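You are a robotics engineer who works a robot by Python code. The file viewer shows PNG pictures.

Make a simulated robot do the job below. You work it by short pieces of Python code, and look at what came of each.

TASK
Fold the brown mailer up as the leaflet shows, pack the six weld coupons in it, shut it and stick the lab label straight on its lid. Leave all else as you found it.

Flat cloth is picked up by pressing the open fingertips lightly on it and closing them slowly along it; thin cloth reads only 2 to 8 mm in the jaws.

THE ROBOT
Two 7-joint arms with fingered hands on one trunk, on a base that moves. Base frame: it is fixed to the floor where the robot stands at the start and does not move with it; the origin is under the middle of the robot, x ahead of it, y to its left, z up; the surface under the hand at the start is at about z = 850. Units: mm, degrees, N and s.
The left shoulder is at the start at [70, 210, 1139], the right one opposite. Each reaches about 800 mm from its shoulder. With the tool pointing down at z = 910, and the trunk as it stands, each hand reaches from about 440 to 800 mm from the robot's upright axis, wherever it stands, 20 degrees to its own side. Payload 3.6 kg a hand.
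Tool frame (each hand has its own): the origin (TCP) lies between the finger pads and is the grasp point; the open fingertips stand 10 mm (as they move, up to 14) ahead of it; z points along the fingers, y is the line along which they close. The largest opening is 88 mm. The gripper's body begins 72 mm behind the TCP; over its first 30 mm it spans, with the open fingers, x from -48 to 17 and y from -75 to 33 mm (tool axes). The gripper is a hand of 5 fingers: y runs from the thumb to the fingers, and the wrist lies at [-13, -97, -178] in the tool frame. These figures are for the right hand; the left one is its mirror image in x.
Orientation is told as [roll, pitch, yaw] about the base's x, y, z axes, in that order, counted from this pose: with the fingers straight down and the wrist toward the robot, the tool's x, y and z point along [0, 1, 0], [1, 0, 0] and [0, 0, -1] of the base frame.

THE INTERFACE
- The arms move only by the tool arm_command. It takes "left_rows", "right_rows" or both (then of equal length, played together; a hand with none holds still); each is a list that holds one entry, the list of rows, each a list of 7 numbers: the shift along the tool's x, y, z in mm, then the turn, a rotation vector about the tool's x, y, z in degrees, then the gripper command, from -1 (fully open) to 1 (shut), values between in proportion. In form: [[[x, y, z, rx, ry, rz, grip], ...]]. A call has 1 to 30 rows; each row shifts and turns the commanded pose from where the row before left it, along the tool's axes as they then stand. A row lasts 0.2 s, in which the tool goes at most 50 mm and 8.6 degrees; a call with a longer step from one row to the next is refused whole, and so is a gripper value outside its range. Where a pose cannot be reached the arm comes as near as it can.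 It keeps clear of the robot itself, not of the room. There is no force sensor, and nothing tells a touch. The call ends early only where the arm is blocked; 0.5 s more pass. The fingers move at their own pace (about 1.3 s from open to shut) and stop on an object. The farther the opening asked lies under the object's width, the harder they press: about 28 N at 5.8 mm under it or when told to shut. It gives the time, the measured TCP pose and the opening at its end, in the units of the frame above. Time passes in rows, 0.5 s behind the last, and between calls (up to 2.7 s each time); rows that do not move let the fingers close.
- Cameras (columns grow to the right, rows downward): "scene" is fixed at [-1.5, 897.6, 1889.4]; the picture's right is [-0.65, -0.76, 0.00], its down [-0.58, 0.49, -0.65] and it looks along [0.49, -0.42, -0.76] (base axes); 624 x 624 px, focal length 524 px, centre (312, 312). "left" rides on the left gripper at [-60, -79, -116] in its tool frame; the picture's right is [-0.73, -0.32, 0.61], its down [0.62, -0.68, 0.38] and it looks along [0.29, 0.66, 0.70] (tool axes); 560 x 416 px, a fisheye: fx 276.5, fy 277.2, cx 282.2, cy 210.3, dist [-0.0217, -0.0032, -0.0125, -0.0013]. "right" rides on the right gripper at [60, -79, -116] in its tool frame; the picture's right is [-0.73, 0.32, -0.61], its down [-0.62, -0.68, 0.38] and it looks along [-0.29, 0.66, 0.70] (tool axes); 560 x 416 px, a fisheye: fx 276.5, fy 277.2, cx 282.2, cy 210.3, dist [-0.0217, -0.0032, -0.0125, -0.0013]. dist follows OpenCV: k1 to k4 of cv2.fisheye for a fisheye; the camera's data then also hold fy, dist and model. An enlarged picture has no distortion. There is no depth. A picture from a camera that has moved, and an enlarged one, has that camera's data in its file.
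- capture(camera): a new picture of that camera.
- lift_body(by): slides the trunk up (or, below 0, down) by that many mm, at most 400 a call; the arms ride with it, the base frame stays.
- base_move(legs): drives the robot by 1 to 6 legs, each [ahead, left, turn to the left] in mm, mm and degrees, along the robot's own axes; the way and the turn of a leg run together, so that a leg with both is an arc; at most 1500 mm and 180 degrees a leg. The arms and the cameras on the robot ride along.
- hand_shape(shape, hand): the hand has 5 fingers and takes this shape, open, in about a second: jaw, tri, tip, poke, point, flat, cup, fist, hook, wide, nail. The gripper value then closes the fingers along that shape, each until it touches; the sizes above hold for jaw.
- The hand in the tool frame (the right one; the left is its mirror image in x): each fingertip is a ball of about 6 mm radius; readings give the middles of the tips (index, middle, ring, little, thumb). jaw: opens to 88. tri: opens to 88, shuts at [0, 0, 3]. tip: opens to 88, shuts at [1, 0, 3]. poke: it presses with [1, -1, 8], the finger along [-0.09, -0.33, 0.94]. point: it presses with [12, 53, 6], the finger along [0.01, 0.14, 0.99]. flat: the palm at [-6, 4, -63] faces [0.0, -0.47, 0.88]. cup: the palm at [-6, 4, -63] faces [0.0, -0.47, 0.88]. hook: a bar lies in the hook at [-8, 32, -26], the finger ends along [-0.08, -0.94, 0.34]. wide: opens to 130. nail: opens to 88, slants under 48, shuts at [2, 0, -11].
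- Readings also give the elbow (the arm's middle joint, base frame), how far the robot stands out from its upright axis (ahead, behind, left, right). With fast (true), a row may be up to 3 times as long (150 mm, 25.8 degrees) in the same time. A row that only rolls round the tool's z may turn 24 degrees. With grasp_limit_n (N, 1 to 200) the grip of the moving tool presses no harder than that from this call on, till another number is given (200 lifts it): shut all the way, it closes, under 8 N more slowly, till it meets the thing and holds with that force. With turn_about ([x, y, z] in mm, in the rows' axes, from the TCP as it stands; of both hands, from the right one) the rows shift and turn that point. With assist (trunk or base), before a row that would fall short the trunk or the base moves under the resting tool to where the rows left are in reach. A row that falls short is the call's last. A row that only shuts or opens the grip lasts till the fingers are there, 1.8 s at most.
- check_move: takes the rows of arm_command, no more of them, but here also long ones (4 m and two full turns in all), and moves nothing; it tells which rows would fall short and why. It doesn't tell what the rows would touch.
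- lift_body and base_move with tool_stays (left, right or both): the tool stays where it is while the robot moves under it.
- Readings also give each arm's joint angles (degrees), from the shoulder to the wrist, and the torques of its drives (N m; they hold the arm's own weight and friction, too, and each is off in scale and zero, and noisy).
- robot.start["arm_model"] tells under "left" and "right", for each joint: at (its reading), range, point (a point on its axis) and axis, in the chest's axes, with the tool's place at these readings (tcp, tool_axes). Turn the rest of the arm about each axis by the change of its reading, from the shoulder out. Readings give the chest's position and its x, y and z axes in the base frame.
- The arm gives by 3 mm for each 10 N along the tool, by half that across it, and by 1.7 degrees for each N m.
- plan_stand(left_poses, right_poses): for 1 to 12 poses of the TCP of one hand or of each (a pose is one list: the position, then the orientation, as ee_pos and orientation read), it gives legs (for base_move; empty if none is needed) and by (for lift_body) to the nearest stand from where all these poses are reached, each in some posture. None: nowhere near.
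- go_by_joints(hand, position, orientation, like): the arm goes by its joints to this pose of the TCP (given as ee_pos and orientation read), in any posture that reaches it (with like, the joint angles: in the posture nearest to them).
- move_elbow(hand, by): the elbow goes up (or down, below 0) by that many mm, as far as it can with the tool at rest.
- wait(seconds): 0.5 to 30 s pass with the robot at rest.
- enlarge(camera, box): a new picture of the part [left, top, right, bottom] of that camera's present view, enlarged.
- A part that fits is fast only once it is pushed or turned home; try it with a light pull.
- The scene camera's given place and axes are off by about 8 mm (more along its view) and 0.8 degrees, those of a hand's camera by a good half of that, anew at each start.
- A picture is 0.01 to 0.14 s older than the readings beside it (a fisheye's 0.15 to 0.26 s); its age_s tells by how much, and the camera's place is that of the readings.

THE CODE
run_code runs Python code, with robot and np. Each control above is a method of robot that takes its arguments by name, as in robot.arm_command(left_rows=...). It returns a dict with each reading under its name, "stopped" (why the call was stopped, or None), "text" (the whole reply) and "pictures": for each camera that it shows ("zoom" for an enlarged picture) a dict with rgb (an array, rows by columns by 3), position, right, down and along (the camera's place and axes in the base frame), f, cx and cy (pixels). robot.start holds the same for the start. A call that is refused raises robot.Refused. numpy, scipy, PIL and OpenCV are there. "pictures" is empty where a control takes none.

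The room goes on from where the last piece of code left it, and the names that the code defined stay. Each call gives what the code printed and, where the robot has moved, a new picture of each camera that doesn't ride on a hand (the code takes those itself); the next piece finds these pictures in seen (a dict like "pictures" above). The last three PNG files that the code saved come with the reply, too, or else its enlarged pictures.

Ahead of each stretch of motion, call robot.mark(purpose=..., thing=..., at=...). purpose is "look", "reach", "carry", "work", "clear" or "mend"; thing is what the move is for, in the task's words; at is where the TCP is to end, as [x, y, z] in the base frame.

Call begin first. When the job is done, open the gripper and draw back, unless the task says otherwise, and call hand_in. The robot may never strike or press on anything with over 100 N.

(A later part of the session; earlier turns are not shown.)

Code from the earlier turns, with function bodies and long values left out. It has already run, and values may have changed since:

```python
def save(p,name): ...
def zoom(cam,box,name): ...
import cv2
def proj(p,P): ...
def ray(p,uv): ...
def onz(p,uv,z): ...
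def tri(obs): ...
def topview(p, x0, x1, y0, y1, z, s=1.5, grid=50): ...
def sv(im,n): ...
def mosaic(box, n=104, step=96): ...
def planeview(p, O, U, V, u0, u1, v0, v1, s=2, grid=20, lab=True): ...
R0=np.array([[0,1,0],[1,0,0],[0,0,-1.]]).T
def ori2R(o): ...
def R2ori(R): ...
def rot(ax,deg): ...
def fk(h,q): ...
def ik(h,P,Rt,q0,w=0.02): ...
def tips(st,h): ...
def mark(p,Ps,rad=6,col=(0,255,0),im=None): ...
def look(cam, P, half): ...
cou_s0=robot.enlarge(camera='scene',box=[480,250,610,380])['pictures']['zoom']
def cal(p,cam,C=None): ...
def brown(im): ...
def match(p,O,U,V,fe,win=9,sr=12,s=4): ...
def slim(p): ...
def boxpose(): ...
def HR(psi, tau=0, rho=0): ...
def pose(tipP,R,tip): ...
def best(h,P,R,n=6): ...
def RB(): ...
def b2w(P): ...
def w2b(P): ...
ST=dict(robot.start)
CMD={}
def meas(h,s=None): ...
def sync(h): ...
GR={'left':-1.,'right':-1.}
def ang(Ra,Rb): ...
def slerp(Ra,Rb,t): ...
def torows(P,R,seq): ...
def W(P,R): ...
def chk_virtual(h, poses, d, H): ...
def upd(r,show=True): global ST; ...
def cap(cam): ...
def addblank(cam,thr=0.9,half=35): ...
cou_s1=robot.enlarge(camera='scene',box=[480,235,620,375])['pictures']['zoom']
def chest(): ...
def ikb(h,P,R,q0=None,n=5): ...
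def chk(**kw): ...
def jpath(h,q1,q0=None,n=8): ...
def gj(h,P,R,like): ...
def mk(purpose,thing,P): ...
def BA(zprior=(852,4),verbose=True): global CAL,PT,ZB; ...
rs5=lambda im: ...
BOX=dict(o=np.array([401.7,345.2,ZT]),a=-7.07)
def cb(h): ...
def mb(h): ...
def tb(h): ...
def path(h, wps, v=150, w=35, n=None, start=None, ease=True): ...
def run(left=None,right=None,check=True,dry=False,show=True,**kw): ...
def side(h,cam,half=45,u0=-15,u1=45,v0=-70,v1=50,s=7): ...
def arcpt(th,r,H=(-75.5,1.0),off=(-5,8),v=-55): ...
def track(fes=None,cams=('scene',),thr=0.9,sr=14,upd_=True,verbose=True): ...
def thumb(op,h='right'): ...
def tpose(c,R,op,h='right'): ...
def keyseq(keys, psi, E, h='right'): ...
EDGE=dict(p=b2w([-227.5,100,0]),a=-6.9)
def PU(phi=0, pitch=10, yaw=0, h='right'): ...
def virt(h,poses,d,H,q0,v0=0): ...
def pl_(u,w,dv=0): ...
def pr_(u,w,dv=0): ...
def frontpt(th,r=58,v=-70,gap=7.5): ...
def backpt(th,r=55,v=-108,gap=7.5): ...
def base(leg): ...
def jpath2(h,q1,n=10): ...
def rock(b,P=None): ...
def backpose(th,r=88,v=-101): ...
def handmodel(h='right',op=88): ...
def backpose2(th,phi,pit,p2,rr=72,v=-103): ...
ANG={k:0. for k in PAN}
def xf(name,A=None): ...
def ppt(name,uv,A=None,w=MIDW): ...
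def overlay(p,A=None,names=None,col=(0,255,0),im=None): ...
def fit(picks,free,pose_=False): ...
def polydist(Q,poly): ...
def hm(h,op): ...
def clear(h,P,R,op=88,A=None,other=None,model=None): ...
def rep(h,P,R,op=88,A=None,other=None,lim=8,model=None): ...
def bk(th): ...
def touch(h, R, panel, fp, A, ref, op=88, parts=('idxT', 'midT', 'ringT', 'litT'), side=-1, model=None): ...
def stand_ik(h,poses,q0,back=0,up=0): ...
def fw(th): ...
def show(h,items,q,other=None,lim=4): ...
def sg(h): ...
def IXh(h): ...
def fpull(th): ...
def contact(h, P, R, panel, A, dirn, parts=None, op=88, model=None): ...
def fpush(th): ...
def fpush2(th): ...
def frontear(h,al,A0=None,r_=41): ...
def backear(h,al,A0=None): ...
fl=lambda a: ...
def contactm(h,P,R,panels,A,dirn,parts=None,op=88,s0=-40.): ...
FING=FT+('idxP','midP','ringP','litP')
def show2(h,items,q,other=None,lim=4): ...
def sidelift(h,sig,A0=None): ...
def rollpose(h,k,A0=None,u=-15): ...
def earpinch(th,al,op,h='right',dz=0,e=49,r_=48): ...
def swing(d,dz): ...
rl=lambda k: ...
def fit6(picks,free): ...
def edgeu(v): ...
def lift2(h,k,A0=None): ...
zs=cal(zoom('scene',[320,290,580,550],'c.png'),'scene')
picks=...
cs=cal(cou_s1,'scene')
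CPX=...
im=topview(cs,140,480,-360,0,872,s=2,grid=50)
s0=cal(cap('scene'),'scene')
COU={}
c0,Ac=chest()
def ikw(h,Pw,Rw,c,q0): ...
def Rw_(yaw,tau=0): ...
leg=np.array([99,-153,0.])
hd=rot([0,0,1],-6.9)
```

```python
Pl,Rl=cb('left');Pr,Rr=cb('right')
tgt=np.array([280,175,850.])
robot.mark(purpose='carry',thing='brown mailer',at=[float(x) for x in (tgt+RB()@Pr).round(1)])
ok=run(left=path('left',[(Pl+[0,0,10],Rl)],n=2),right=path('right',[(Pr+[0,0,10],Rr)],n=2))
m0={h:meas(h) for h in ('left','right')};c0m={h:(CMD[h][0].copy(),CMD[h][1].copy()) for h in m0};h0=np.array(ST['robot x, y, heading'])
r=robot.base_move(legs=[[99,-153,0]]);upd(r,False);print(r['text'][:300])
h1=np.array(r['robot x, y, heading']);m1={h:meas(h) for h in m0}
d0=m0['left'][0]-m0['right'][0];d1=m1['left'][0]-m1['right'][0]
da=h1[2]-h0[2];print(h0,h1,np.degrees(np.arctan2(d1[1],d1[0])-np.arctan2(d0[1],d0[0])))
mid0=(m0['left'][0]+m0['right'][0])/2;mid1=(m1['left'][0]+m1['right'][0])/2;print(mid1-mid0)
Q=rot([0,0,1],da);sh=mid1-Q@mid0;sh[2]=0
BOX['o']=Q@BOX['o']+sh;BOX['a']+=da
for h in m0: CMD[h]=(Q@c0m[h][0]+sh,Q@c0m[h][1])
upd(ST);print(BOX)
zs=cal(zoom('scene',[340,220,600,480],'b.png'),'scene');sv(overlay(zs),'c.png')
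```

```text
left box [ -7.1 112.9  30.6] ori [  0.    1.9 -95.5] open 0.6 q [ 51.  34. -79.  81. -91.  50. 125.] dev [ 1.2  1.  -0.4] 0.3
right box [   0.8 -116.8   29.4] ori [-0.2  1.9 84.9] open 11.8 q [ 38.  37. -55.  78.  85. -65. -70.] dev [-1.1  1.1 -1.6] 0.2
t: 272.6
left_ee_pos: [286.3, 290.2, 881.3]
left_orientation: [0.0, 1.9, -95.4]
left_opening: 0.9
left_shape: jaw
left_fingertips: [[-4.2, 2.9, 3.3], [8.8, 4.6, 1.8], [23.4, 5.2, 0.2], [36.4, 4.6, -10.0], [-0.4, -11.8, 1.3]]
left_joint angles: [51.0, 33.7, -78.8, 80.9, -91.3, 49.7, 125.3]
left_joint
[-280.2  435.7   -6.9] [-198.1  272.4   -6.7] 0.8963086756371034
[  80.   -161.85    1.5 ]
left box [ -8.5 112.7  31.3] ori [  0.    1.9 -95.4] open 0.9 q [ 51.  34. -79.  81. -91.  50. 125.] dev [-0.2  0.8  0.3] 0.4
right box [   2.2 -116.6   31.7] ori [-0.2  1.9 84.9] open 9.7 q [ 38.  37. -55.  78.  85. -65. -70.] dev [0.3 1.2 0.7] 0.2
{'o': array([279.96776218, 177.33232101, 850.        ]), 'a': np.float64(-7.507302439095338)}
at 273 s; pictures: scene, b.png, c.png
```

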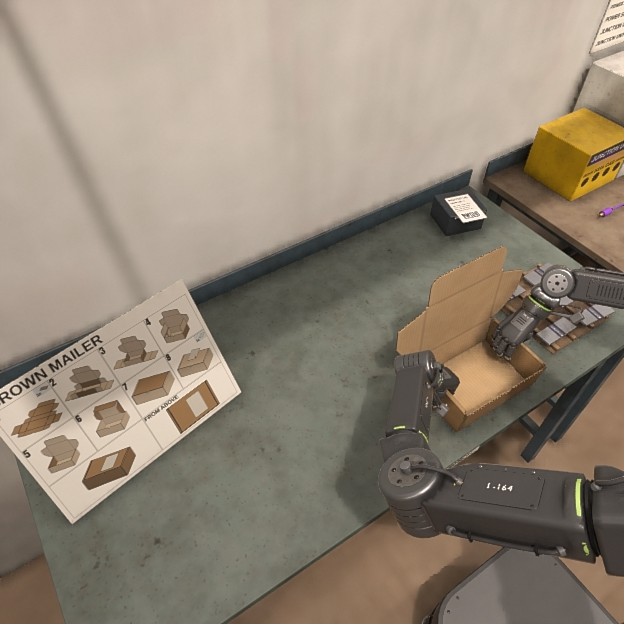

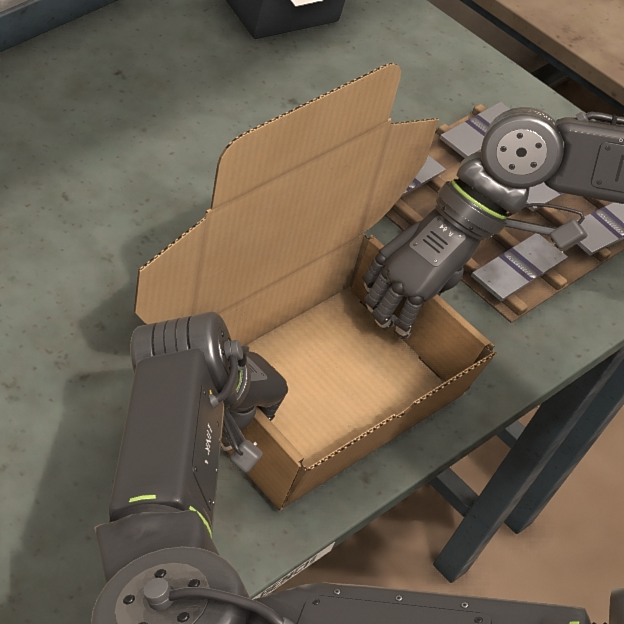

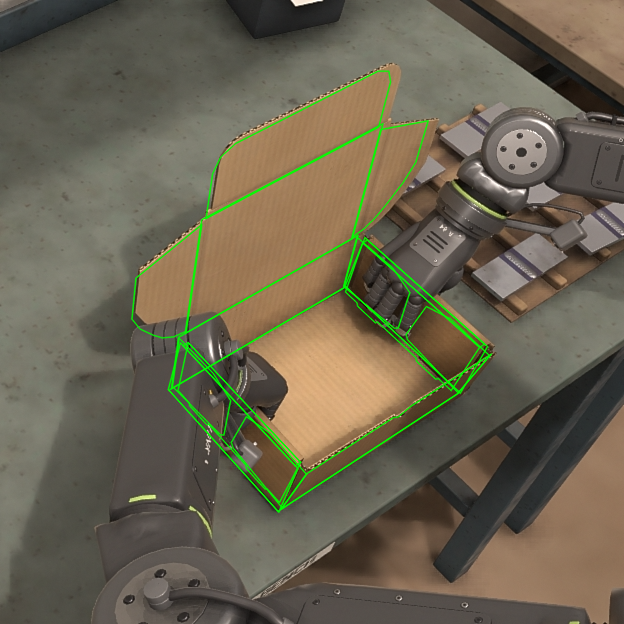

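```python
Pl,Rl=cb('left');Pr,Rr=cb('right')
ok=run(left=path('left',[(Pl+[0,0,-10],Rl)],n=2),right=path('right',[(Pr+[0,0,-10],Rr)],n=2),show=False)
mk('clear','brown mailer',Pr+[0,0,85])
ok=run(left=[(Pl+[0,0,-10],Rl,1-36/44)],right=[(Pr+[0,0,-10],Rr,1-36/44)])
print(tb('left').round(1),tb('right').round(1))
zs=cal(zoom('scene',[340,220,600,480],'b.png'),'scene');sv(overlay(zs),'c.png')
p1=cal(look('right',b2w([-40,112,0]),22),'right');p2=cal(look('left',b2w([-40,-112,0]),22),'left')
sv(np.hstack([p1['rgb'],p2['rgb']]),'a.png')
```

```text
left box [ -7.5 113.7  19.5] ori [  0.    1.8 -95.4] open 35.8 q [ 50.  33. -79.  79. -91.  49. 124.] dev [ 0.8  1.8 -1.5] 0.5
right box [   1.1 -116.8   22.5] ori [-0.1  2.1 84.9] open 36.3 q [ 38.  36. -55.  77.  85. -64. -71.] dev [-0.8  1.1  1.5] 0.2
[[-12.   89.4  15. ]
 [  2.2  90.2  14.2]
 [ 16.9  90.1  18.5]
 [ 30.   88.5  30.1]
 [ -8.5 138.9  18.5]] [[  -5.   -92.7   19.4]
 [   8.8  -92.4   18.6]
 [  23.4  -91.1   21.6]
 [  35.6  -89.5   32.4]
 [   2.  -141.9   21. ]]
at 275 s; pictures: scene, b.png, c.png, a.png
```

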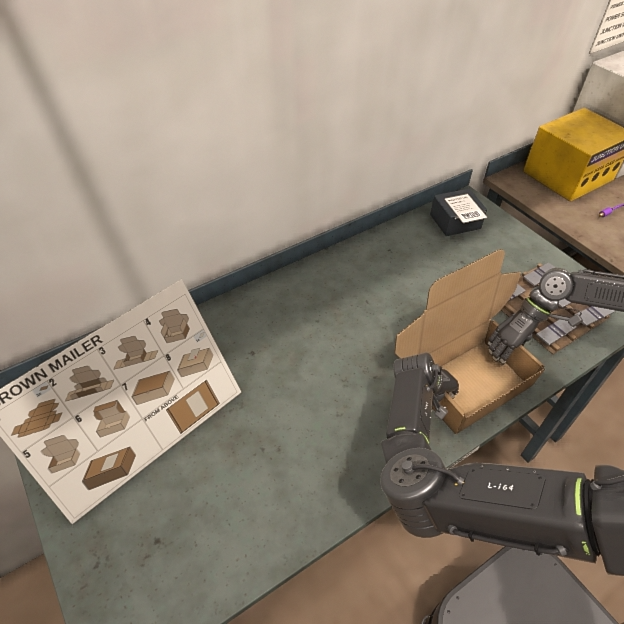

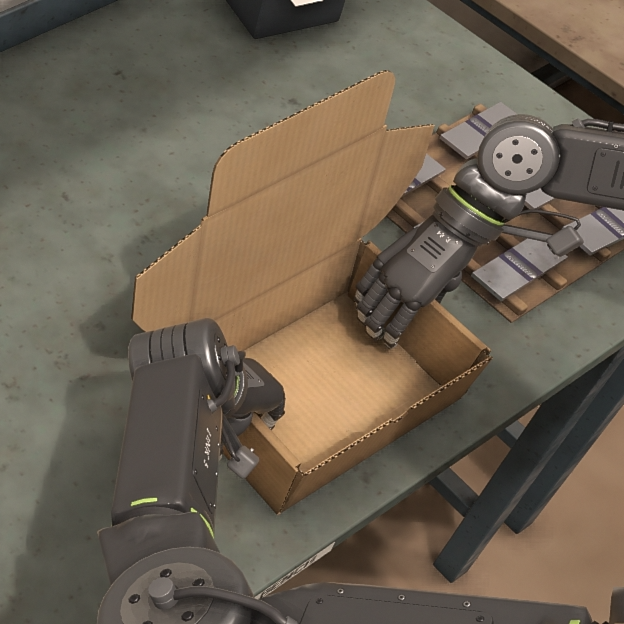

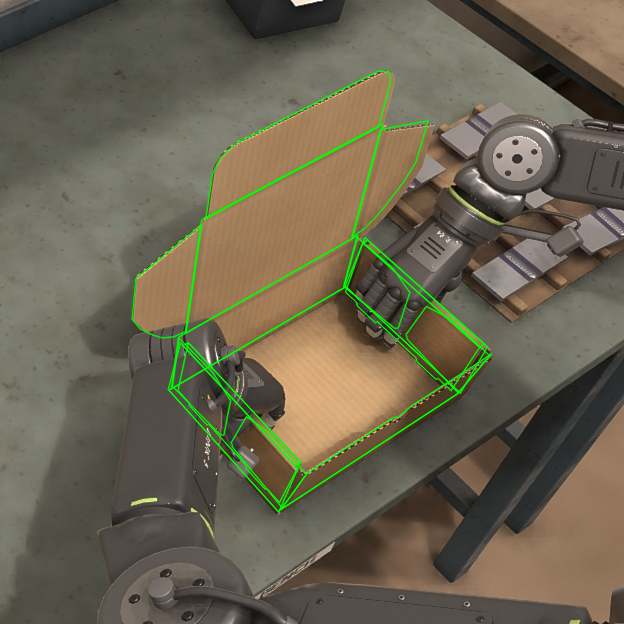

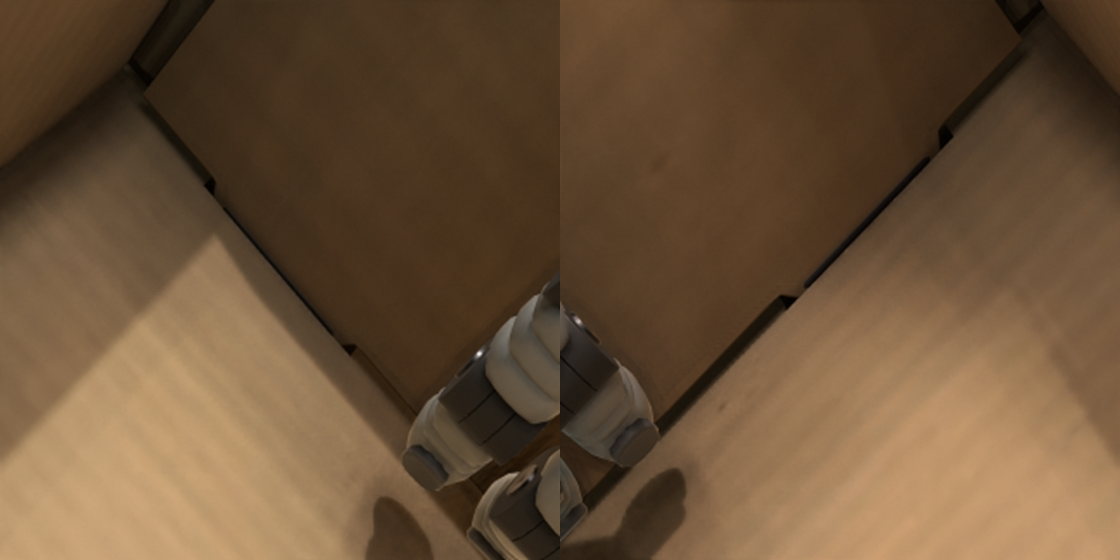

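```python
picks=[(zs,'dustR',(274,-176),(435,125)),(zs,'dustL',(274,176),(135,277)),(zs,'front',(-155,-115.5),(491,357)),(zs,'front',(-155,115.5),(302,475)),(zs,'outL',(-78,118.5),(280,514)),(zs,'outR',(-78,-196.5),(488,348)),(zs,'outR',(78,-196.5),(368,241)),(zs,'outL',(-78,196.5),(295,472))]
fit(picks,['back','front'],True);print(BOX,w2b(ST['chest position']).round())
def dustpose(h,al,A0=None,r_=50,hh=50,op=56,lid=0,lean=58):
    S='R' if h=='right' else 'L';s=sg(h);A=dict(A0 or ANG,lid=lid);A['dust'+S]=al
    psi=np.interp(al,[0,45,90,135],[0,8,22,42])
    R=HR(-s*psi,0,s*lean);Rp,t=xf('dust'+S,A);nm,C,r=hm(h,op);P=ppt('dust'+S,(155+hh,-s*(106.5+r_)),A)[0]-R@C[nm.index('midT')]
    P,R=contactm(h,P,R,['dust'+S],A,Rp[:,2],FING,op,s0=-22)
    return A,(P,R,1-op/44)
print(sg('left'),sg('right'))
for h in ('left','right'):
    q=np.array(ST[h+'_joint angles']);P,R=cb(h);A_,(P1,R1,g)=dustpose(h,0)
    for f in np.linspace(0,1,8):
        r=ikb(h,P*(1-f)+P1*f+[0,0,80*(1-f)],slerp(R,R1,f),q);q=r[0]
    show2(h,[(al,)+dustpose(h,al) for al in (0,20,45,70,90,110,135)],q,lim=10)
```

```text
{'back': 85.0, 'front': 85.1} dpose [-1.92  1.42 -0.89] res [-1.7 -0.5  1.5  1.2  0.3 -0.1  1.  -1.  -2.9 -0.3  1.   3.  -0.2 -0.6
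  1.  -1.5]
{'o': array([278.0501352 , 178.74935403, 850.        ]), 'a': np.float64(-8.399113480099619)} [-481.   22.  473.]
-1 1
0 [ 67. 154. 137.] [  66.   50. -103.   88.   34.    8.  107.] (np.float64(0.0), 44) dustL:idxT+0,idxP+0,midT+5,ringT+7
20 [ 48. 153. 139.] [ 32.  50. -57.  96.  81. -15.  40.] (np.float64(0.0), 48) dustL:idxT+0,midT+4,idxP+4,ringT+8
45 [ 29. 144. 140.] [ 20.  47. -45. 103.  53. -20.  63.] (np.float64(0.0), 41) dustL:idxT+0,midT+6
70 [ 14. 126. 142.] [  6.  36. -30. 111.  30. -31.  74.] (np.float64(0.0), 33) dustL:idxT+0,midT+7
90 [  8. 106. 142.] [  1.  27. -27. 115.  15. -37.  80.] (np.float64(0.0), 29) dustL:idxT+0,midT+7
110 [  8.  84. 143.] [ -1.  18. -28. 116.  -4. -43.  91.] (np.float64(0.0), 28) dustL:idxT+0,midT+7
135 [ 19.  57. 142.] [ -1.   9. -33. 113. -26. -50. 104.] (np.float64(0.0), 31) dustL:idxT+0,midT+6
0 [  67. -154.  137.] [ 14.  39. -20.  88.  91. -40.  12.] (np.float64(0.0), 41) dustR:idxT+0,idxP+0,midT+5,ringT+7
20 [  48. -153.  139.] [  8.  41. -18.  96.  85. -36.  21.] (np.float64(0.0), 45) dustR:idxT+0,midT+4,idxP+4,ringT+8
45 [  29. -144.  140.] [  5.  48. -25. 103.  73. -25.  39.] (np.float64(0.0), 41) dustR:idxT+0,midT+6
70 [  14. -126.  142.] [ -1.  44. -23. 112.  40. -26.  69.] (np.float64(0.0), 32) dustR:idxT+0,midT+7
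90 [   8. -106.  142.] [ -6.  34. -18. 117.  24. -33.  76.] (np.float64(0.0), 27) dustR:idxT+0,midT+7
110 [  8. -84. 143.] [ -8.  23. -18. 119.   4. -40.  86.] (np.float64(0.0), 25) dustR:idxT+0,midT+7
135 [ 19. -57. 142.] [ -6.  13. -23. 118. -19. -47.  99.] (np.float64(0.0), 26) dustR:idxT+0,midT+6
at 275 s; pictures: none, as the robot has not moved
```

```python
Pl,Rl=cb('left');A_,(P1,R1,g1)=dustpose('left',0)
park=(P1+[18,115,10],R1)
way=[(Pl+[0,0,85],Rl),(np.array([5,190,135.]),slerp(Rl,R1,0.3)),(np.array([35,262,147.]),slerp(Rl,R1,0.7)),park]
print(chk(left=way)[:700])
stroke=[(P1+[15,0,0],R1)]+[dustpose('left',al)[1][:2] for al in (0,20,45,70,90,110,135)]
print(chk(left=way+stroke)[:900])
show2('left',[(i,ANG,x) for i,x in enumerate(path('left',way,v=170,w=40))],ST['left_joint angles'],lim=15)
```

```text
every row is in reach
left fingertips at the last pose, as now bent (base frame): [[427.0, 424.0, 999.0], [428.0, 430.0, 986.0], [429.0, 441.0, 977.0], [434.0, 456.0, 971.0], [379.0, 435.0, 995.0]]
every row is in reach
left fingertips at the last pose, as now bent (base frame): [[329.0, 241.0, 994.0], [325.0, 247.0, 982.0], [319.0, 256.0, 972.0], [312.0, 270.0, 967.0], [286.0, 217.0, 991.0]]
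0 [ -8. 111.  37.] [ 58.  34. -88.  81. -86.  45. 126.] (np.float64(0.0), 36) feL:thM+9,thT+10,thB+13 | outL:thB+4,thM+4,thT+6 | spL:thB+5,thM+5 | inL:thB+11,thM+11,thT+12
1 [ -8. 111.  70.] [ 62.  37. -90.  87. -85.  46. 131.] (np.float64(0.0), 35) feL:thT+11 | outL:thT+6,thM+6 | spL:thT+7,thM+7 | inL:thT+13,thM+13
2 [ -8. 111. 102.] [ 67.  39. -93.  91. -83.  46. 134.] (np.float64(0.0), 35) 
3 [ -5. 128. 112.] [ 69.  42. -94.  91. -76.  44. 134.] (np.float64(0.0), 37) 
4 [ -2. 148. 120.] [ 70.  46. -95.  91. -68.  42. 132.] (np.float64(0.0), 39) 
5 [  1. 167. 127.] [ 71.  49. -96.  90. -61.  41. 130.] (np.float64(0.0), 40) 
6 [  5. 187. 134.] [ 71.  52. -97.  89. -53.  40. 129.] (np.float64(0.0), 41) 
7 [ 10. 202. 137.] [ 70.  54. -97.  87. -46.  39. 128.] (np.float64(0.0), 42) 
8 [ 15. 215. 139.] [ 70.  55. -97.  85. -40.  39. 128.] (np.float64(0.0), 42) 
9 [ 21. 229. 141.] [ 69.  57. -98.  83. -33.  38. 127.] (np.float64(0.0), 43) 
10 [ 27. 242. 144.] [ 69.  58. -98.  81. -27.  37. 127.] (np.float64(0.0), 44) 
11 [ 32. 255. 146.] [ 68.  59. -99.  80. -21.  37. 128.] (np.float64(0.0), 44) 
12 [ 41. 263. 147.] [  68.   59. -100.   78.  -14.   35.  129.] (np.float64(0.0), 43) 
13 [ 54. 265. 147.] [  69.   58. -102.   77.   -7.   33.  130.] (np.float64(0.0), 42) 
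14 [ 66. 267. 147.] [  69.   57. -104.   75.   -0.   31.  130.] (np.float64(0.0), 42) 
15 [ 79. 268. 147.] [  70.   56. -106.   75.    7.   28.  131.] (np.float64(0.0), 41) 
16 [ 85. 269. 147.] [  70.   56. -106.   74.   11.   27.  131.] (np.float64(0.0), 41)
at 275 s; pictures: scene
```

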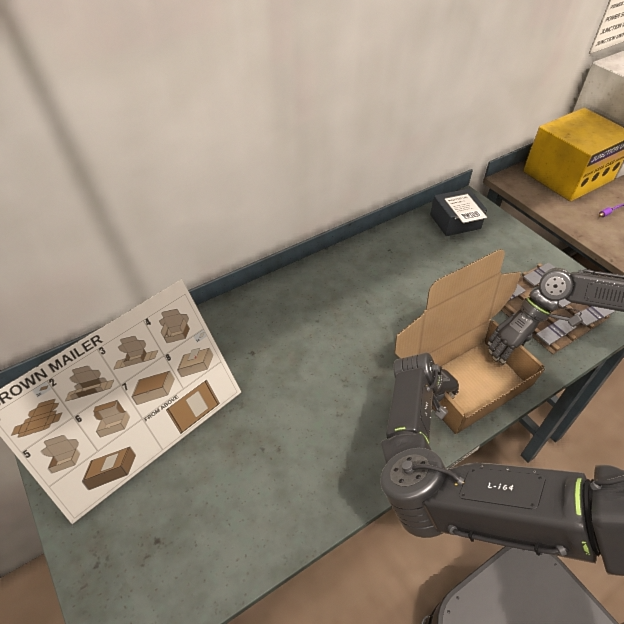

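```python
def cpose(k,dz=0,dx=2.,z=None):
    P,y=COU[k];Rb=HR(y-BOX['a']);Pb=w2b(P)
    if z is not None: Pb[2]=z
    return Pb+Rb@[dx,0,0]+[0,0,dz],Rb
Pr,Rr=cb('right');Pc,Rc=cpose('NL',55)
wr=[(Pr+[0,5,35],Rr),(Pr+[0,3,85],Rr),(np.array([-5,-185,118.]),slerp(Rr,Rc,0.35),1-50/44),(np.array([-5,-250,105.]),slerp(Rr,Rc,0.8),1-60/44),(Pc,Rc,1-60/44)]
way[0]=(Pl+[0,-3,85],Rl);way[-1]=(park[0],park[1],g1)
L=path('left',way,v=170,w=40);R_=path('right',wr,v=170,w=40,n=len(L))
show2('right',[(i,ANG,x) for i,x in enumerate(R_)],ST['right_joint angles'],lim=10)
mk('reach','weld coupon',cpose('NL')[0])
ok=run(left=L,right=R_)
prA=cal(cap('right'),'right');zc=cal(zoom('scene',[470,240,624,394],'b.png'),'scene')
pzA=cal(look('right',COU['NL'][0],90),'right');sv(pzA['rgb'],'c.png');sv(prA['rgb'],'a.png')
```

```text
0 [   6. -117.   36.] [ 55.  41. -82.  78. 102. -52. -71.] (np.float64(0.0), 29) 
1 [   6. -114.   66.] [ 59.  44. -84.  83. 103. -53. -67.] (np.float64(0.0), 28) outR:thT+10,thM+10 | spR:thT+10,thM+10
2 [   6. -116.   96.] [ 63.  46. -87.  87. 104. -53. -64.] (np.float64(0.0), 28) 
3 [   4. -126.  108.] [ 63.  49. -85.  91. 102. -52. -58.] (np.float64(0.0), 29) 
4 [   2. -141.  110.] [ 60.  53. -82.  94.  98. -50. -50.] (np.float64(0.0), 31) 
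5 [  -0. -156.  113.] [ 57.  56. -78.  98.  93. -47. -42.] (np.float64(0.0), 34) 
6 [  -3. -171.  116.] [ 54.  60. -75. 101.  88. -45. -34.] (np.float64(0.0), 36) 
7 [  -5. -186.  118.] [ 51.  63. -73. 104.  83. -43. -25.] (np.float64(0.0), 38) 
8 [  -5. -197.  116.] [ 47.  64. -70. 106.  77. -42. -16.] (np.float64(0.0), 38) 
9 [  -5. -208.  113.] [ 45.  66. -68. 107.  70. -40.  -5.] (np.float64(0.0), 37) 
10 [  -5. -219.  111.] [ 42.  67. -66. 109.  63. -40.   5.] (np.float64(0.0), 35) 
11 [  -5. -230.  109.] [ 40.  68. -65. 110.  55. -40.  17.] (np.float64(0.0), 34) 
12 [  -5. -240.  107.] [ 39.  69. -65. 111.  48. -40.  28.] (np.float64(0.0), 33) 
13 [  -5. -251.  104.] [ 39.  70. -66. 112.  42. -42.  39.] (np.float64(0.0), 32) 
14 [  -3. -261.   93.] [ 38.  69. -68. 111.  35. -44.  50.] (np.float64(0.0), 33) 
15 [  -1. -271.   82.] [ 38.  69. -69. 110.  29. -46.  59.] (np.float64(0.0), 34) 
16 [  -0. -276.   77.] [ 39.  68. -70. 110.  27. -47.  64.] (np.float64(0.0), 34) 
left box [ 86.2 271.  146.6] ori [-58.1   0.   -8.8] open 54.5 q [ 40.  54. -58.  74. -43.  33. 166.] dev [ 1.2  1.8 -0.4] 0.4
right box [  -0.8 -275.2   76.3] ori [ 0.1 -0.3 -8.5] open 57.9 q [ 11.  59. -35. 110.  28. -54.  47.] dev [-0.4  0.5 -0.7] 0.3
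at 279 s; pictures: scene, b.png, c.png, a.png
```

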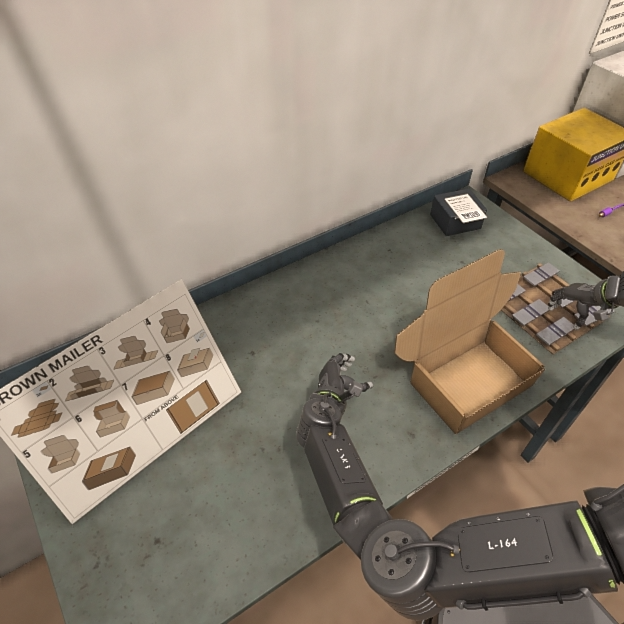

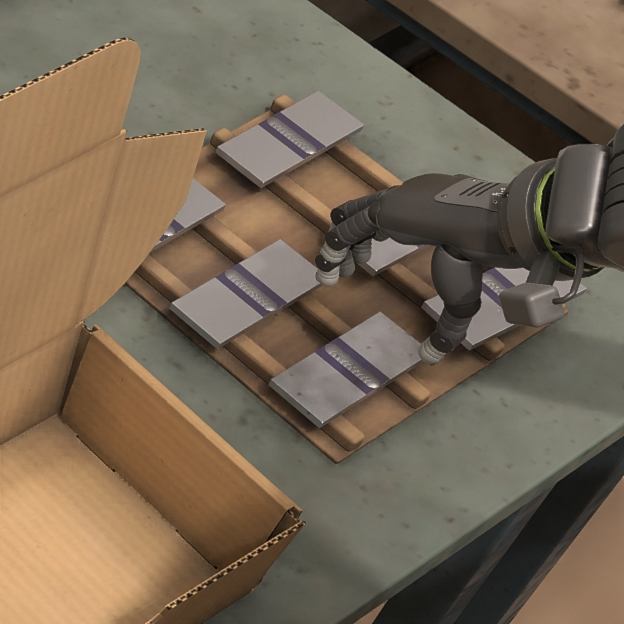

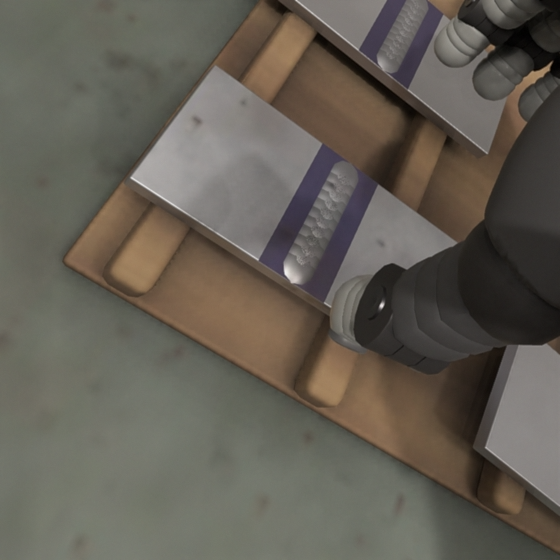

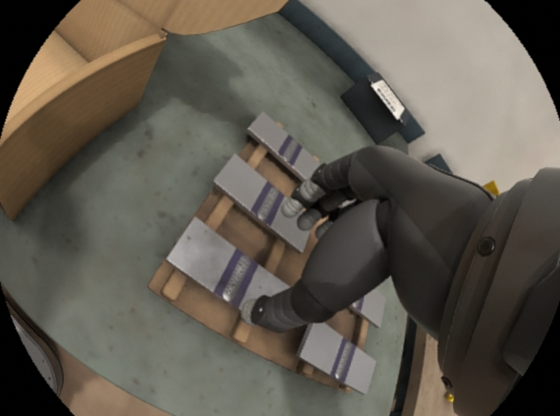

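```python
for nm,a,b in [('NL farleft',(218,67),(271,378)),('NL nearleft',(130,179),(322,420)),('NR nearleft',(484,449),(471,347)),('rack',(63,260),(337,461))]:
    print(nm,*tri([(pzA,a),(zc,b)]))
for nm,a,b in [('NL farleft',(218,67),CPX['NL'][0]),('NL nearleft',(130,179),CPX['NL'][3]),('ML nearright',(488,153),CPX['ML'][2]),('NR nearleft',(484,449),CPX['NR'][3]),('NR farleft',(517,345),CPX['NR'][0])]:
    print(nm,*tri([(pzA,a),(cs,(b[0]-624,b[1]))]))
for z in (868,872,876):
    a=onz(pzA,(218,67),z);b=onz(pzA,(130,179),z);print(z,a.round(1),b.round(1),np.linalg.norm(a-b).round(1))
p1=cal(look('right',[224,-50,870],25),'right');p2=cal(look('scene',[240,-60,870],22),'scene')
sv(np.hstack([p1['rgb'],cv2.resize(p2['rgb'],(560,560))]),'a.png')
print(tips(ST,'right').round(1))
sv(mark(pzA,tips(ST,'right')),'b.png')
```

```text
NL farleft [262.89576452 -50.6670946  870.17344568] [0.1, 0.1]
NL nearleft [223.32961272 -44.24379349 872.3254508 ] [0.5, 0.5]
NR nearleft [ 198.69653472 -175.35657568  861.6496653 ] [0.4, 0.4]
rack [204.44610599 -41.92616598 853.54353681] [0.2, 0.2]
NL farleft [263.76405657 -50.98529785 869.93946942] [0.6, 0.6]
NL nearleft [224.28582458 -44.51404095 870.84771493] [0.9, 0.9]
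ML nearright [ 288.53832276 -150.98177545  868.72371969] [0.5, 0.5]
NR nearleft [ 197.73953791 -169.90151103  868.2530078 ] [0.8, 0.8]
NR farleft [ 240.93829097 -202.02445632  842.89072394] [2.6, 2.6]
868 [264.2 -51.1 868. ] [224.4 -44.7 868. ] 40.4
872 [261.9 -50.4 872. ] [222.9 -44.2 872. ] 39.5
876 [259.6 -49.7 876. ] [221.5 -43.7 876. ] 38.6
[[ 273.1  -93.8  923.3]
 [ 271.2 -107.4  923.6]
 [ 270.6 -122.9  926.4]
 [ 268.3 -134.7  937.5]
 [ 201.6  -88.4  923.8]]
at 279 s; pictures: a.png, b.png
```

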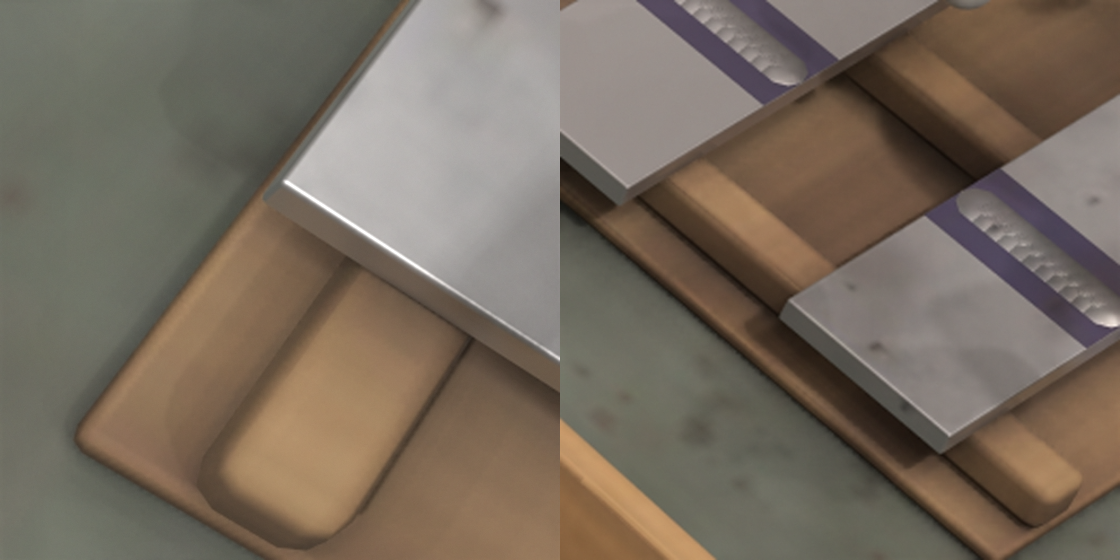

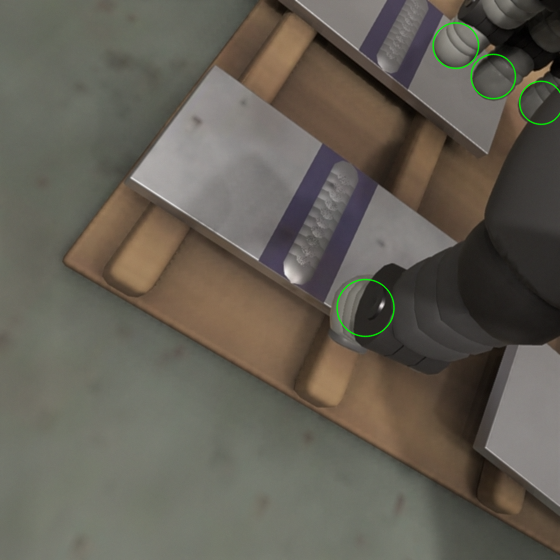

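```python
sc=624/560
print(tri([(p1,(285,182)),(p2,((947-560)*sc,437*sc))]),tri([(p1,(265,205)),(p2,((942-560)*sc,453*sc))]))
for k,v in CPX.items():
    Q=np.array([onz(cs,(a-624,b),870.5) for a,b in v]);d=(Q[0]-Q[1]+Q[3]-Q[2])/2
    COU[k]=(Q.mean(0),np.degrees(np.arctan2(d[1],d[0]))-90)
print({k:(v[0].round(1),round(v[1],1)) for k,v in COU.items()})
def outline(k):
    P,y=COU[k];return P+np.array([(20,50,0),(20,-50,0),(-20,-50,0),(-20,50,0)])@rot([0,0,1],y).T
def drawq(p,Q,im=None,col=(0,255,0)):
    im=p['rgb'].copy() if im is None else im
    Q=np.vstack([Q,Q[:1]]);Q=np.vstack([np.linspace(a,b,8) for a,b in zip(Q,Q[1:])]);uv=(proj(p,Q)-.5)*16
    for i in range(len(Q)-1):
        if np.abs(uv[i:i+2]).max()<1e5: cv2.line(im,tuple(int(x) for x in uv[i]),tuple(int(x) for x in uv[i+1]),col,1,cv2.LINE_AA,4)
    return im
im=pzA['rgb'].copy()
for k in COU: drawq(pzA,outline(k),im)
sv(im,'a.png')
Pc,Rc=cpose('NL',z=22.2)
ok=run(right=path('right',[(Pc,Rc,1-56/44)],v=90),show=True)
p=cal(look('right',COU['NL'][0],70),'right');sv(drawq(p,outline('NL')),'b.png');print(tips(ST,'right').round(1))
```

```text
(array([223.46273454, -44.32860236, 870.62385096]), [0.4, 0.4]) (array([222.77716456, -44.42620786, 866.06966287]), [0.3, 0.3])
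{'FL': (array([ 394.4, -107. ,  870.5]), np.float64(-9.7)), 'FR': (array([ 377. , -240.5,  870.5]), np.float64(-8.7)), 'ML': (array([ 314.2, -102.3,  870.5]), np.float64(-8.5)), 'MR': (array([ 283. , -229. ,  870.5]), np.float64(-10.7)), 'NL': (array([237.5, -97.4, 870.5]), np.float64(-8.4)), 'NR': (array([ 206.6, -221.2,  870.5]), np.float64(-12.3))}
left box [ 86.  271.3 146.5] ori [-58.2   0.1  -8.8] open 54.6 q [ 40.  54. -58.  74. -43.  33. 166.] dev [ 1.1  2.1 -0.5] 0.5
right box [   0.3 -276.    22.6] ori [ 0.  -0.3 -8.4] open 55.1 q [  9.  54. -37. 102.  23. -48.  46.] dev [0.1 1.1 0.4] 0.3
[[ 272.4  -93.9  869.8]
 [ 270.3 -108.6  869.6]
 [ 269.3 -121.9  872.7]
 [ 268.5 -134.1  883.8]
 [ 203.1  -89.   870.5]]
at 281 s; pictures: scene, a.png, b.png
```

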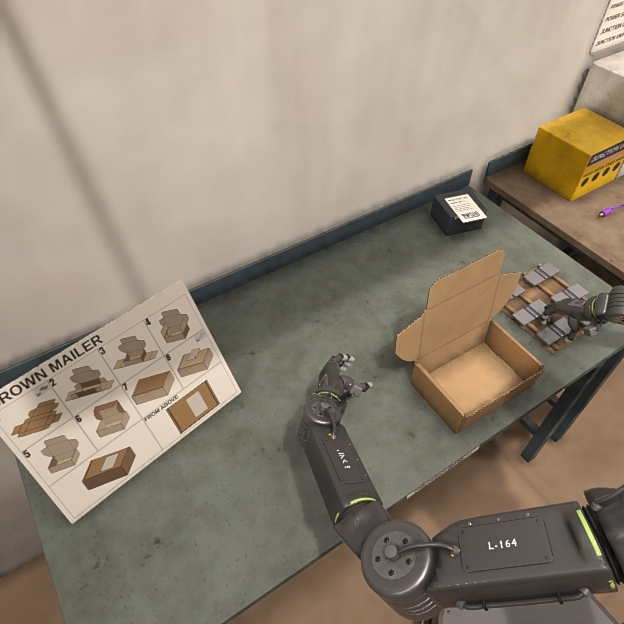

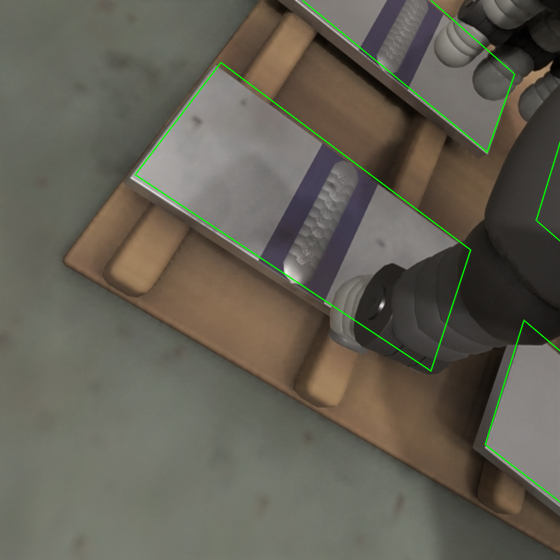

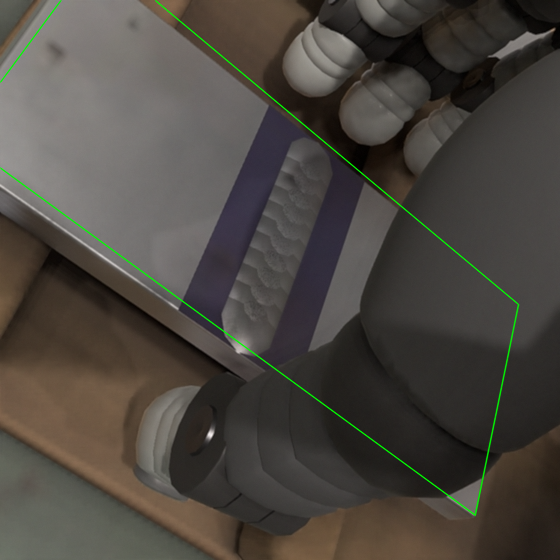

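```python
Pc,Rc=cpose('NL',z=20.7);Pc=Pc+[-0.7,0,0]
ok=run(right=[(Pc,Rc,1-50/44),(Pc,Rc,1.),(Pc,Rc,1.)],grasp_limit_n=15)
print(ST['right_fingertips'])
mk('carry','weld coupon',(20,35,11))
ok=run(right=[(Pc+[0,0,z],Rc,1.) for z in (6,18,36)])
print(ST['right_fingertips'])
p=cal(look('right',meas('right')[0],100),'right');sv(p['rgb'],'b.png')
zc=cal(zoom('scene',[470,240,624,394],'a.png'),'scene')
```

```text
left box [ 86.1 271.4 146.4] ori [-58.1   0.1  -8.7] open 54.6 q [ 40.  54. -58.  74. -43.  33. 166.] dev [ 1.2  2.2 -0.6] 0.3
right box [   0.7 -276.2   22.2] ori [-0.4 -0.6 -8.3] open 35.9 q [  9.  54. -37. 102.  22. -47.  46.] dev [1.2 0.9 1.5] 0.7
[[5.4, 25.8, 3.2], [-9.0, 26.1, 2.9], [-22.7, 26.8, 0.3], [-34.9, 22.2, -9.4], [-0.2, -22.1, 1.6]]
left box [ 86.2 270.7 146.6] ori [-58.2   0.1  -8.8] open 54.6 q [ 40.  54. -58.  74. -43.  33. 166.] dev [ 1.3  1.4 -0.4] 0.5
right box [  -0.7 -276.1   56.2] ori [-0.2 -0.3 -8.4] open 34.7 q [ 10.  57. -35. 107.  26. -52.  46.] dev [-0.2  1.  -0.5] 0.4
[[5.4, 25.8, 3.2], [-9.9, 26.5, 2.9], [-23.2, 26.3, -0.1], [-34.9, 22.2, -9.4], [1.2, -20.6, 2.1]]
at 283 s; pictures: scene, b.png, a.png
```

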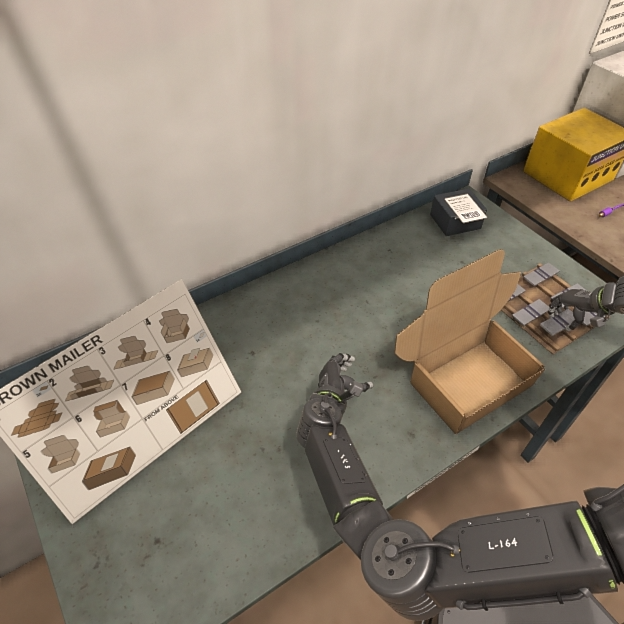

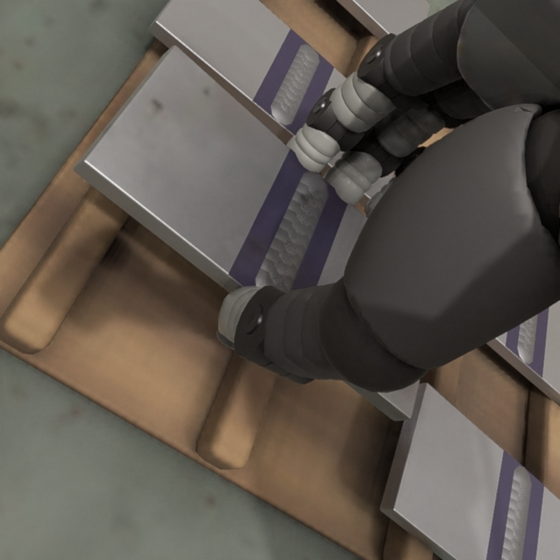

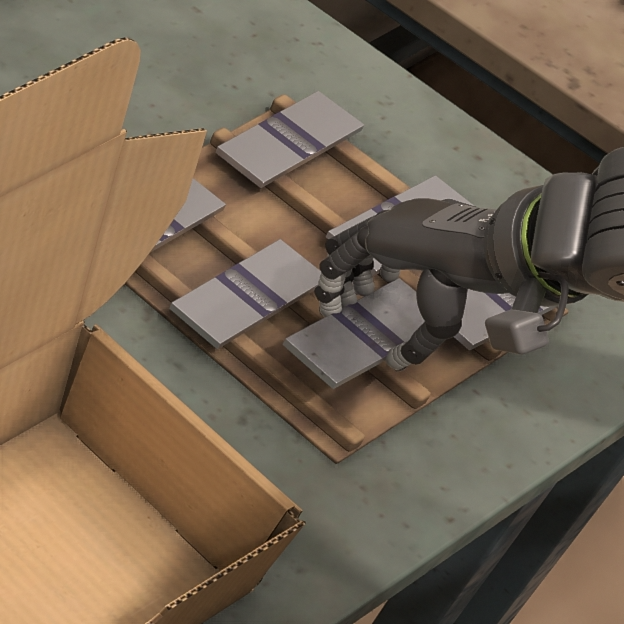

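```python
Pm,Rm=meas('right')
for a,b in (((173,46),(284,339)),((81,163),(333,381))):
    X,e=tri([(p,a),(zc,b)]);print((Rm.T@(X-Pm)).round(1),e)
SLOT={'A':np.array([18,37.]),'B':np.array([-26,-33.])}
def carry_path(P,R,slot,wz,lean=0):
    Rb=HR(0,0,lean);u,v=SLOT[slot]
    return [(np.array([P[0]*0.6+min(u,5)*0.4 if P[0]<40 else 20,min(P[1]+35,-215),100.]),slerp(R,Rb,0.4)),(np.array([min(u,5),-150,110.]),Rb),(np.array([u,v-22,106.]),Rb),(np.array([u,v,75.]),Rb),(np.array([u,v,wz+14]),Rb)],(np.array([u,v,wz]),Rb)
P,R=cb('right');w_,e_=carry_path(P,R,'A',12.5)
S=path('right',w_,v=190);S+=path('right',[e_],start=w_[-1],n=2)
show2('right',[(i,ANG,(x[0],x[1],1-40/44)) for i,x in enumerate(S)][2::2],ST['right_joint angles'],lim=10)
ok=run(right=S)
zs=cal(zoom('scene',[380,260,580,460],'a.png'),'scene');sv(overlay(zs),'a.png')
p=cal(look('right',meas('right')[0],100),'right');sv(p['rgb'],'b.png')
```

```text
[48.1 22.9  1.3] [0.3, 0.3]
[ 48.3 -15.6   1.7] [0.8, 0.8]
2 [   3. -207.  104.] [ 45.  61. -73. 115.  26. -60.  69.] (np.float64(0.0), 21) 
4 [   6. -135.  110.] [  71.   50. -103.  115.   26.  -64.   88.] (np.float64(0.0), 17) 
6 [ 12. -62. 108.] [  80.   35. -114.  110.   30.  -67.  100.] (np.float64(0.0), 14) 
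8 [ 18.  11. 106.] [  84.   19. -119.  102.   36.  -67.  108.] (np.float64(0.0), 14) 
10 [18. 37. 45.] [  71.   15. -113.   90.   28.  -67.  103.] (np.float64(0.0), 14) 
12 [18. 37. 20.] [  64.   15. -108.   86.   23.  -66.  100.] (np.float64(0.0), 15) base:thT+7,midT+7,idxT+8 | back:midP+9,midT+9 | table:thT+9
left box [ 86.2 271.6 146.4] ori [-58.2   0.   -8.8] open 54.6 q [ 40.  54. -58.  74. -43.  33. 166.] dev [ 1.3  2.3 -0.6] 0.4
right box [19.8 38.7 13.8] ori [ 0.  -0.2 -8.4] open 34.5 q [ 52.  16. -93.  85.  15. -70.  89.] dev [1.8 1.7 1.3] 0.2
at 286 s; pictures: scene, a.png, b.png
```

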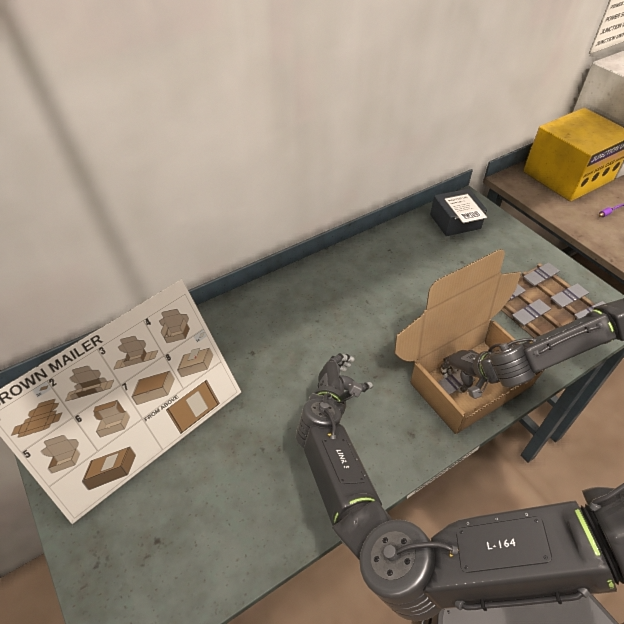

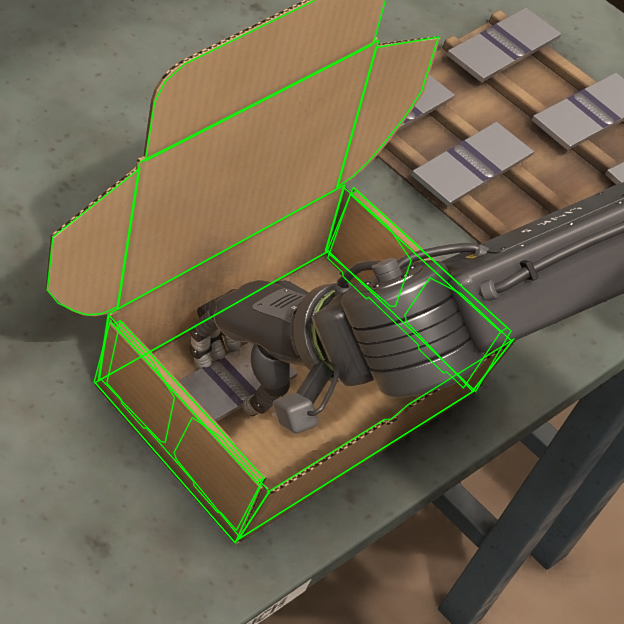

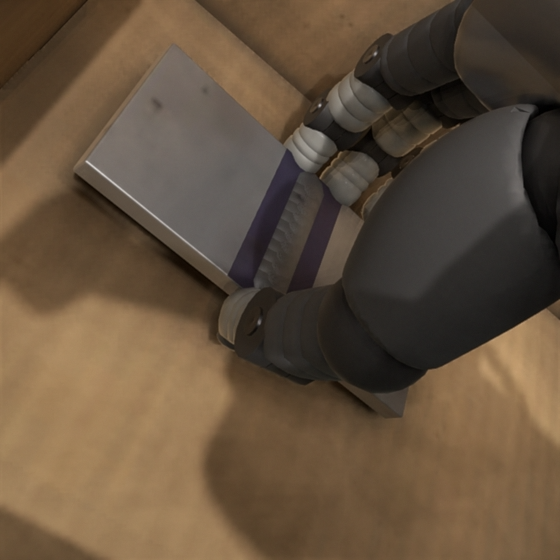

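```python
def release(dz=0):
    P,R=cb('right');P=P+[0,0,dz]
    if dz: run(right=[(P,R,1.)],show=False)
    mk('clear','weld coupon',P+[0,0,90])
    return run(right=[(P,R,1-49/44)],show=False)
def fetch_path(k,lean=0,dx=2.):
    P,R=cb('right');Pc,Rc=cpose(k,z=20.7,dx=dx);Pc=Pc+[-0.7,-0.5,0]
    if lean: Rc=Rc@rot([0,1,0],lean)
    g=1-56/44
    w_=[(np.array([P[0],P[1],70.]),R,1-49/44),(np.array([min(P[0],10),P[1]-28,102.]),R,1-52/44),(np.array([min(P[0],5),-135,104.]),R,g)]
    if Pc[0]>40: w_+=[(np.array([18,max(Pc[1]+10,-290),92.]),slerp(R,Rc,0.7),g)]
    w_+=[(Pc+[0,0,52],Rc,g),(Pc+[0,0,14],Rc,g)]
    S=path('right',w_,v=200);gs=GR['right'];GR['right']=g;S+=path('right',[(Pc,Rc,g)],start=w_[-1][:2],n=2);GR['right']=gs
    return S
def fetch(k,lean=0,dx=2.,dry=False):
    S=fetch_path(k,lean,dx)
    for i,(P,R,g) in enumerate(S):
        t=rep('right',P,R,op=44*(1-g),lim=7)
        if t and P[2]>25: print(i,P.round(),t)
    if dry: return
    mk('reach','weld coupon',S[-1][0]);ok=run(right=S)
    p=cal(look('right',COU[k][0],85),'right');sv(drawq(p,outline(k)),'b.png');print(tips(ST,'right').round(1))
    zs=cal(zoom('scene',[400,250,624,474],'a.png'),'scene');sv(overlay(zs,names=['base','front']),'a.png')
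    return ok
ok=release(-1.5) and fetch('ML')
```

```text
left box [ 85.4 270.3 146.1] ori [-58.2  -0.1  -8.9] open 54.6 q [ 40.  53. -58.  74. -43.  33. 165.] dev [ 0.4  1.  -0.9] 0.5
right box [  75.4 -270.3   21.2] ori [-0.1 -0.3 -8.5] open 56.1 q [ 60.  54. -99.  84.  29. -33.  72.] dev [-0.7  0.9  0.5] 0.3
[[ 348.1 -100.6  867.6]
 [ 345.9 -113.6  868.5]
 [ 343.7 -127.5  871.2]
 [ 343.8 -140.8  881.8]
 [ 280.1  -95.   867.8]]
at 292 s; pictures: scene, b.png, a.png
```

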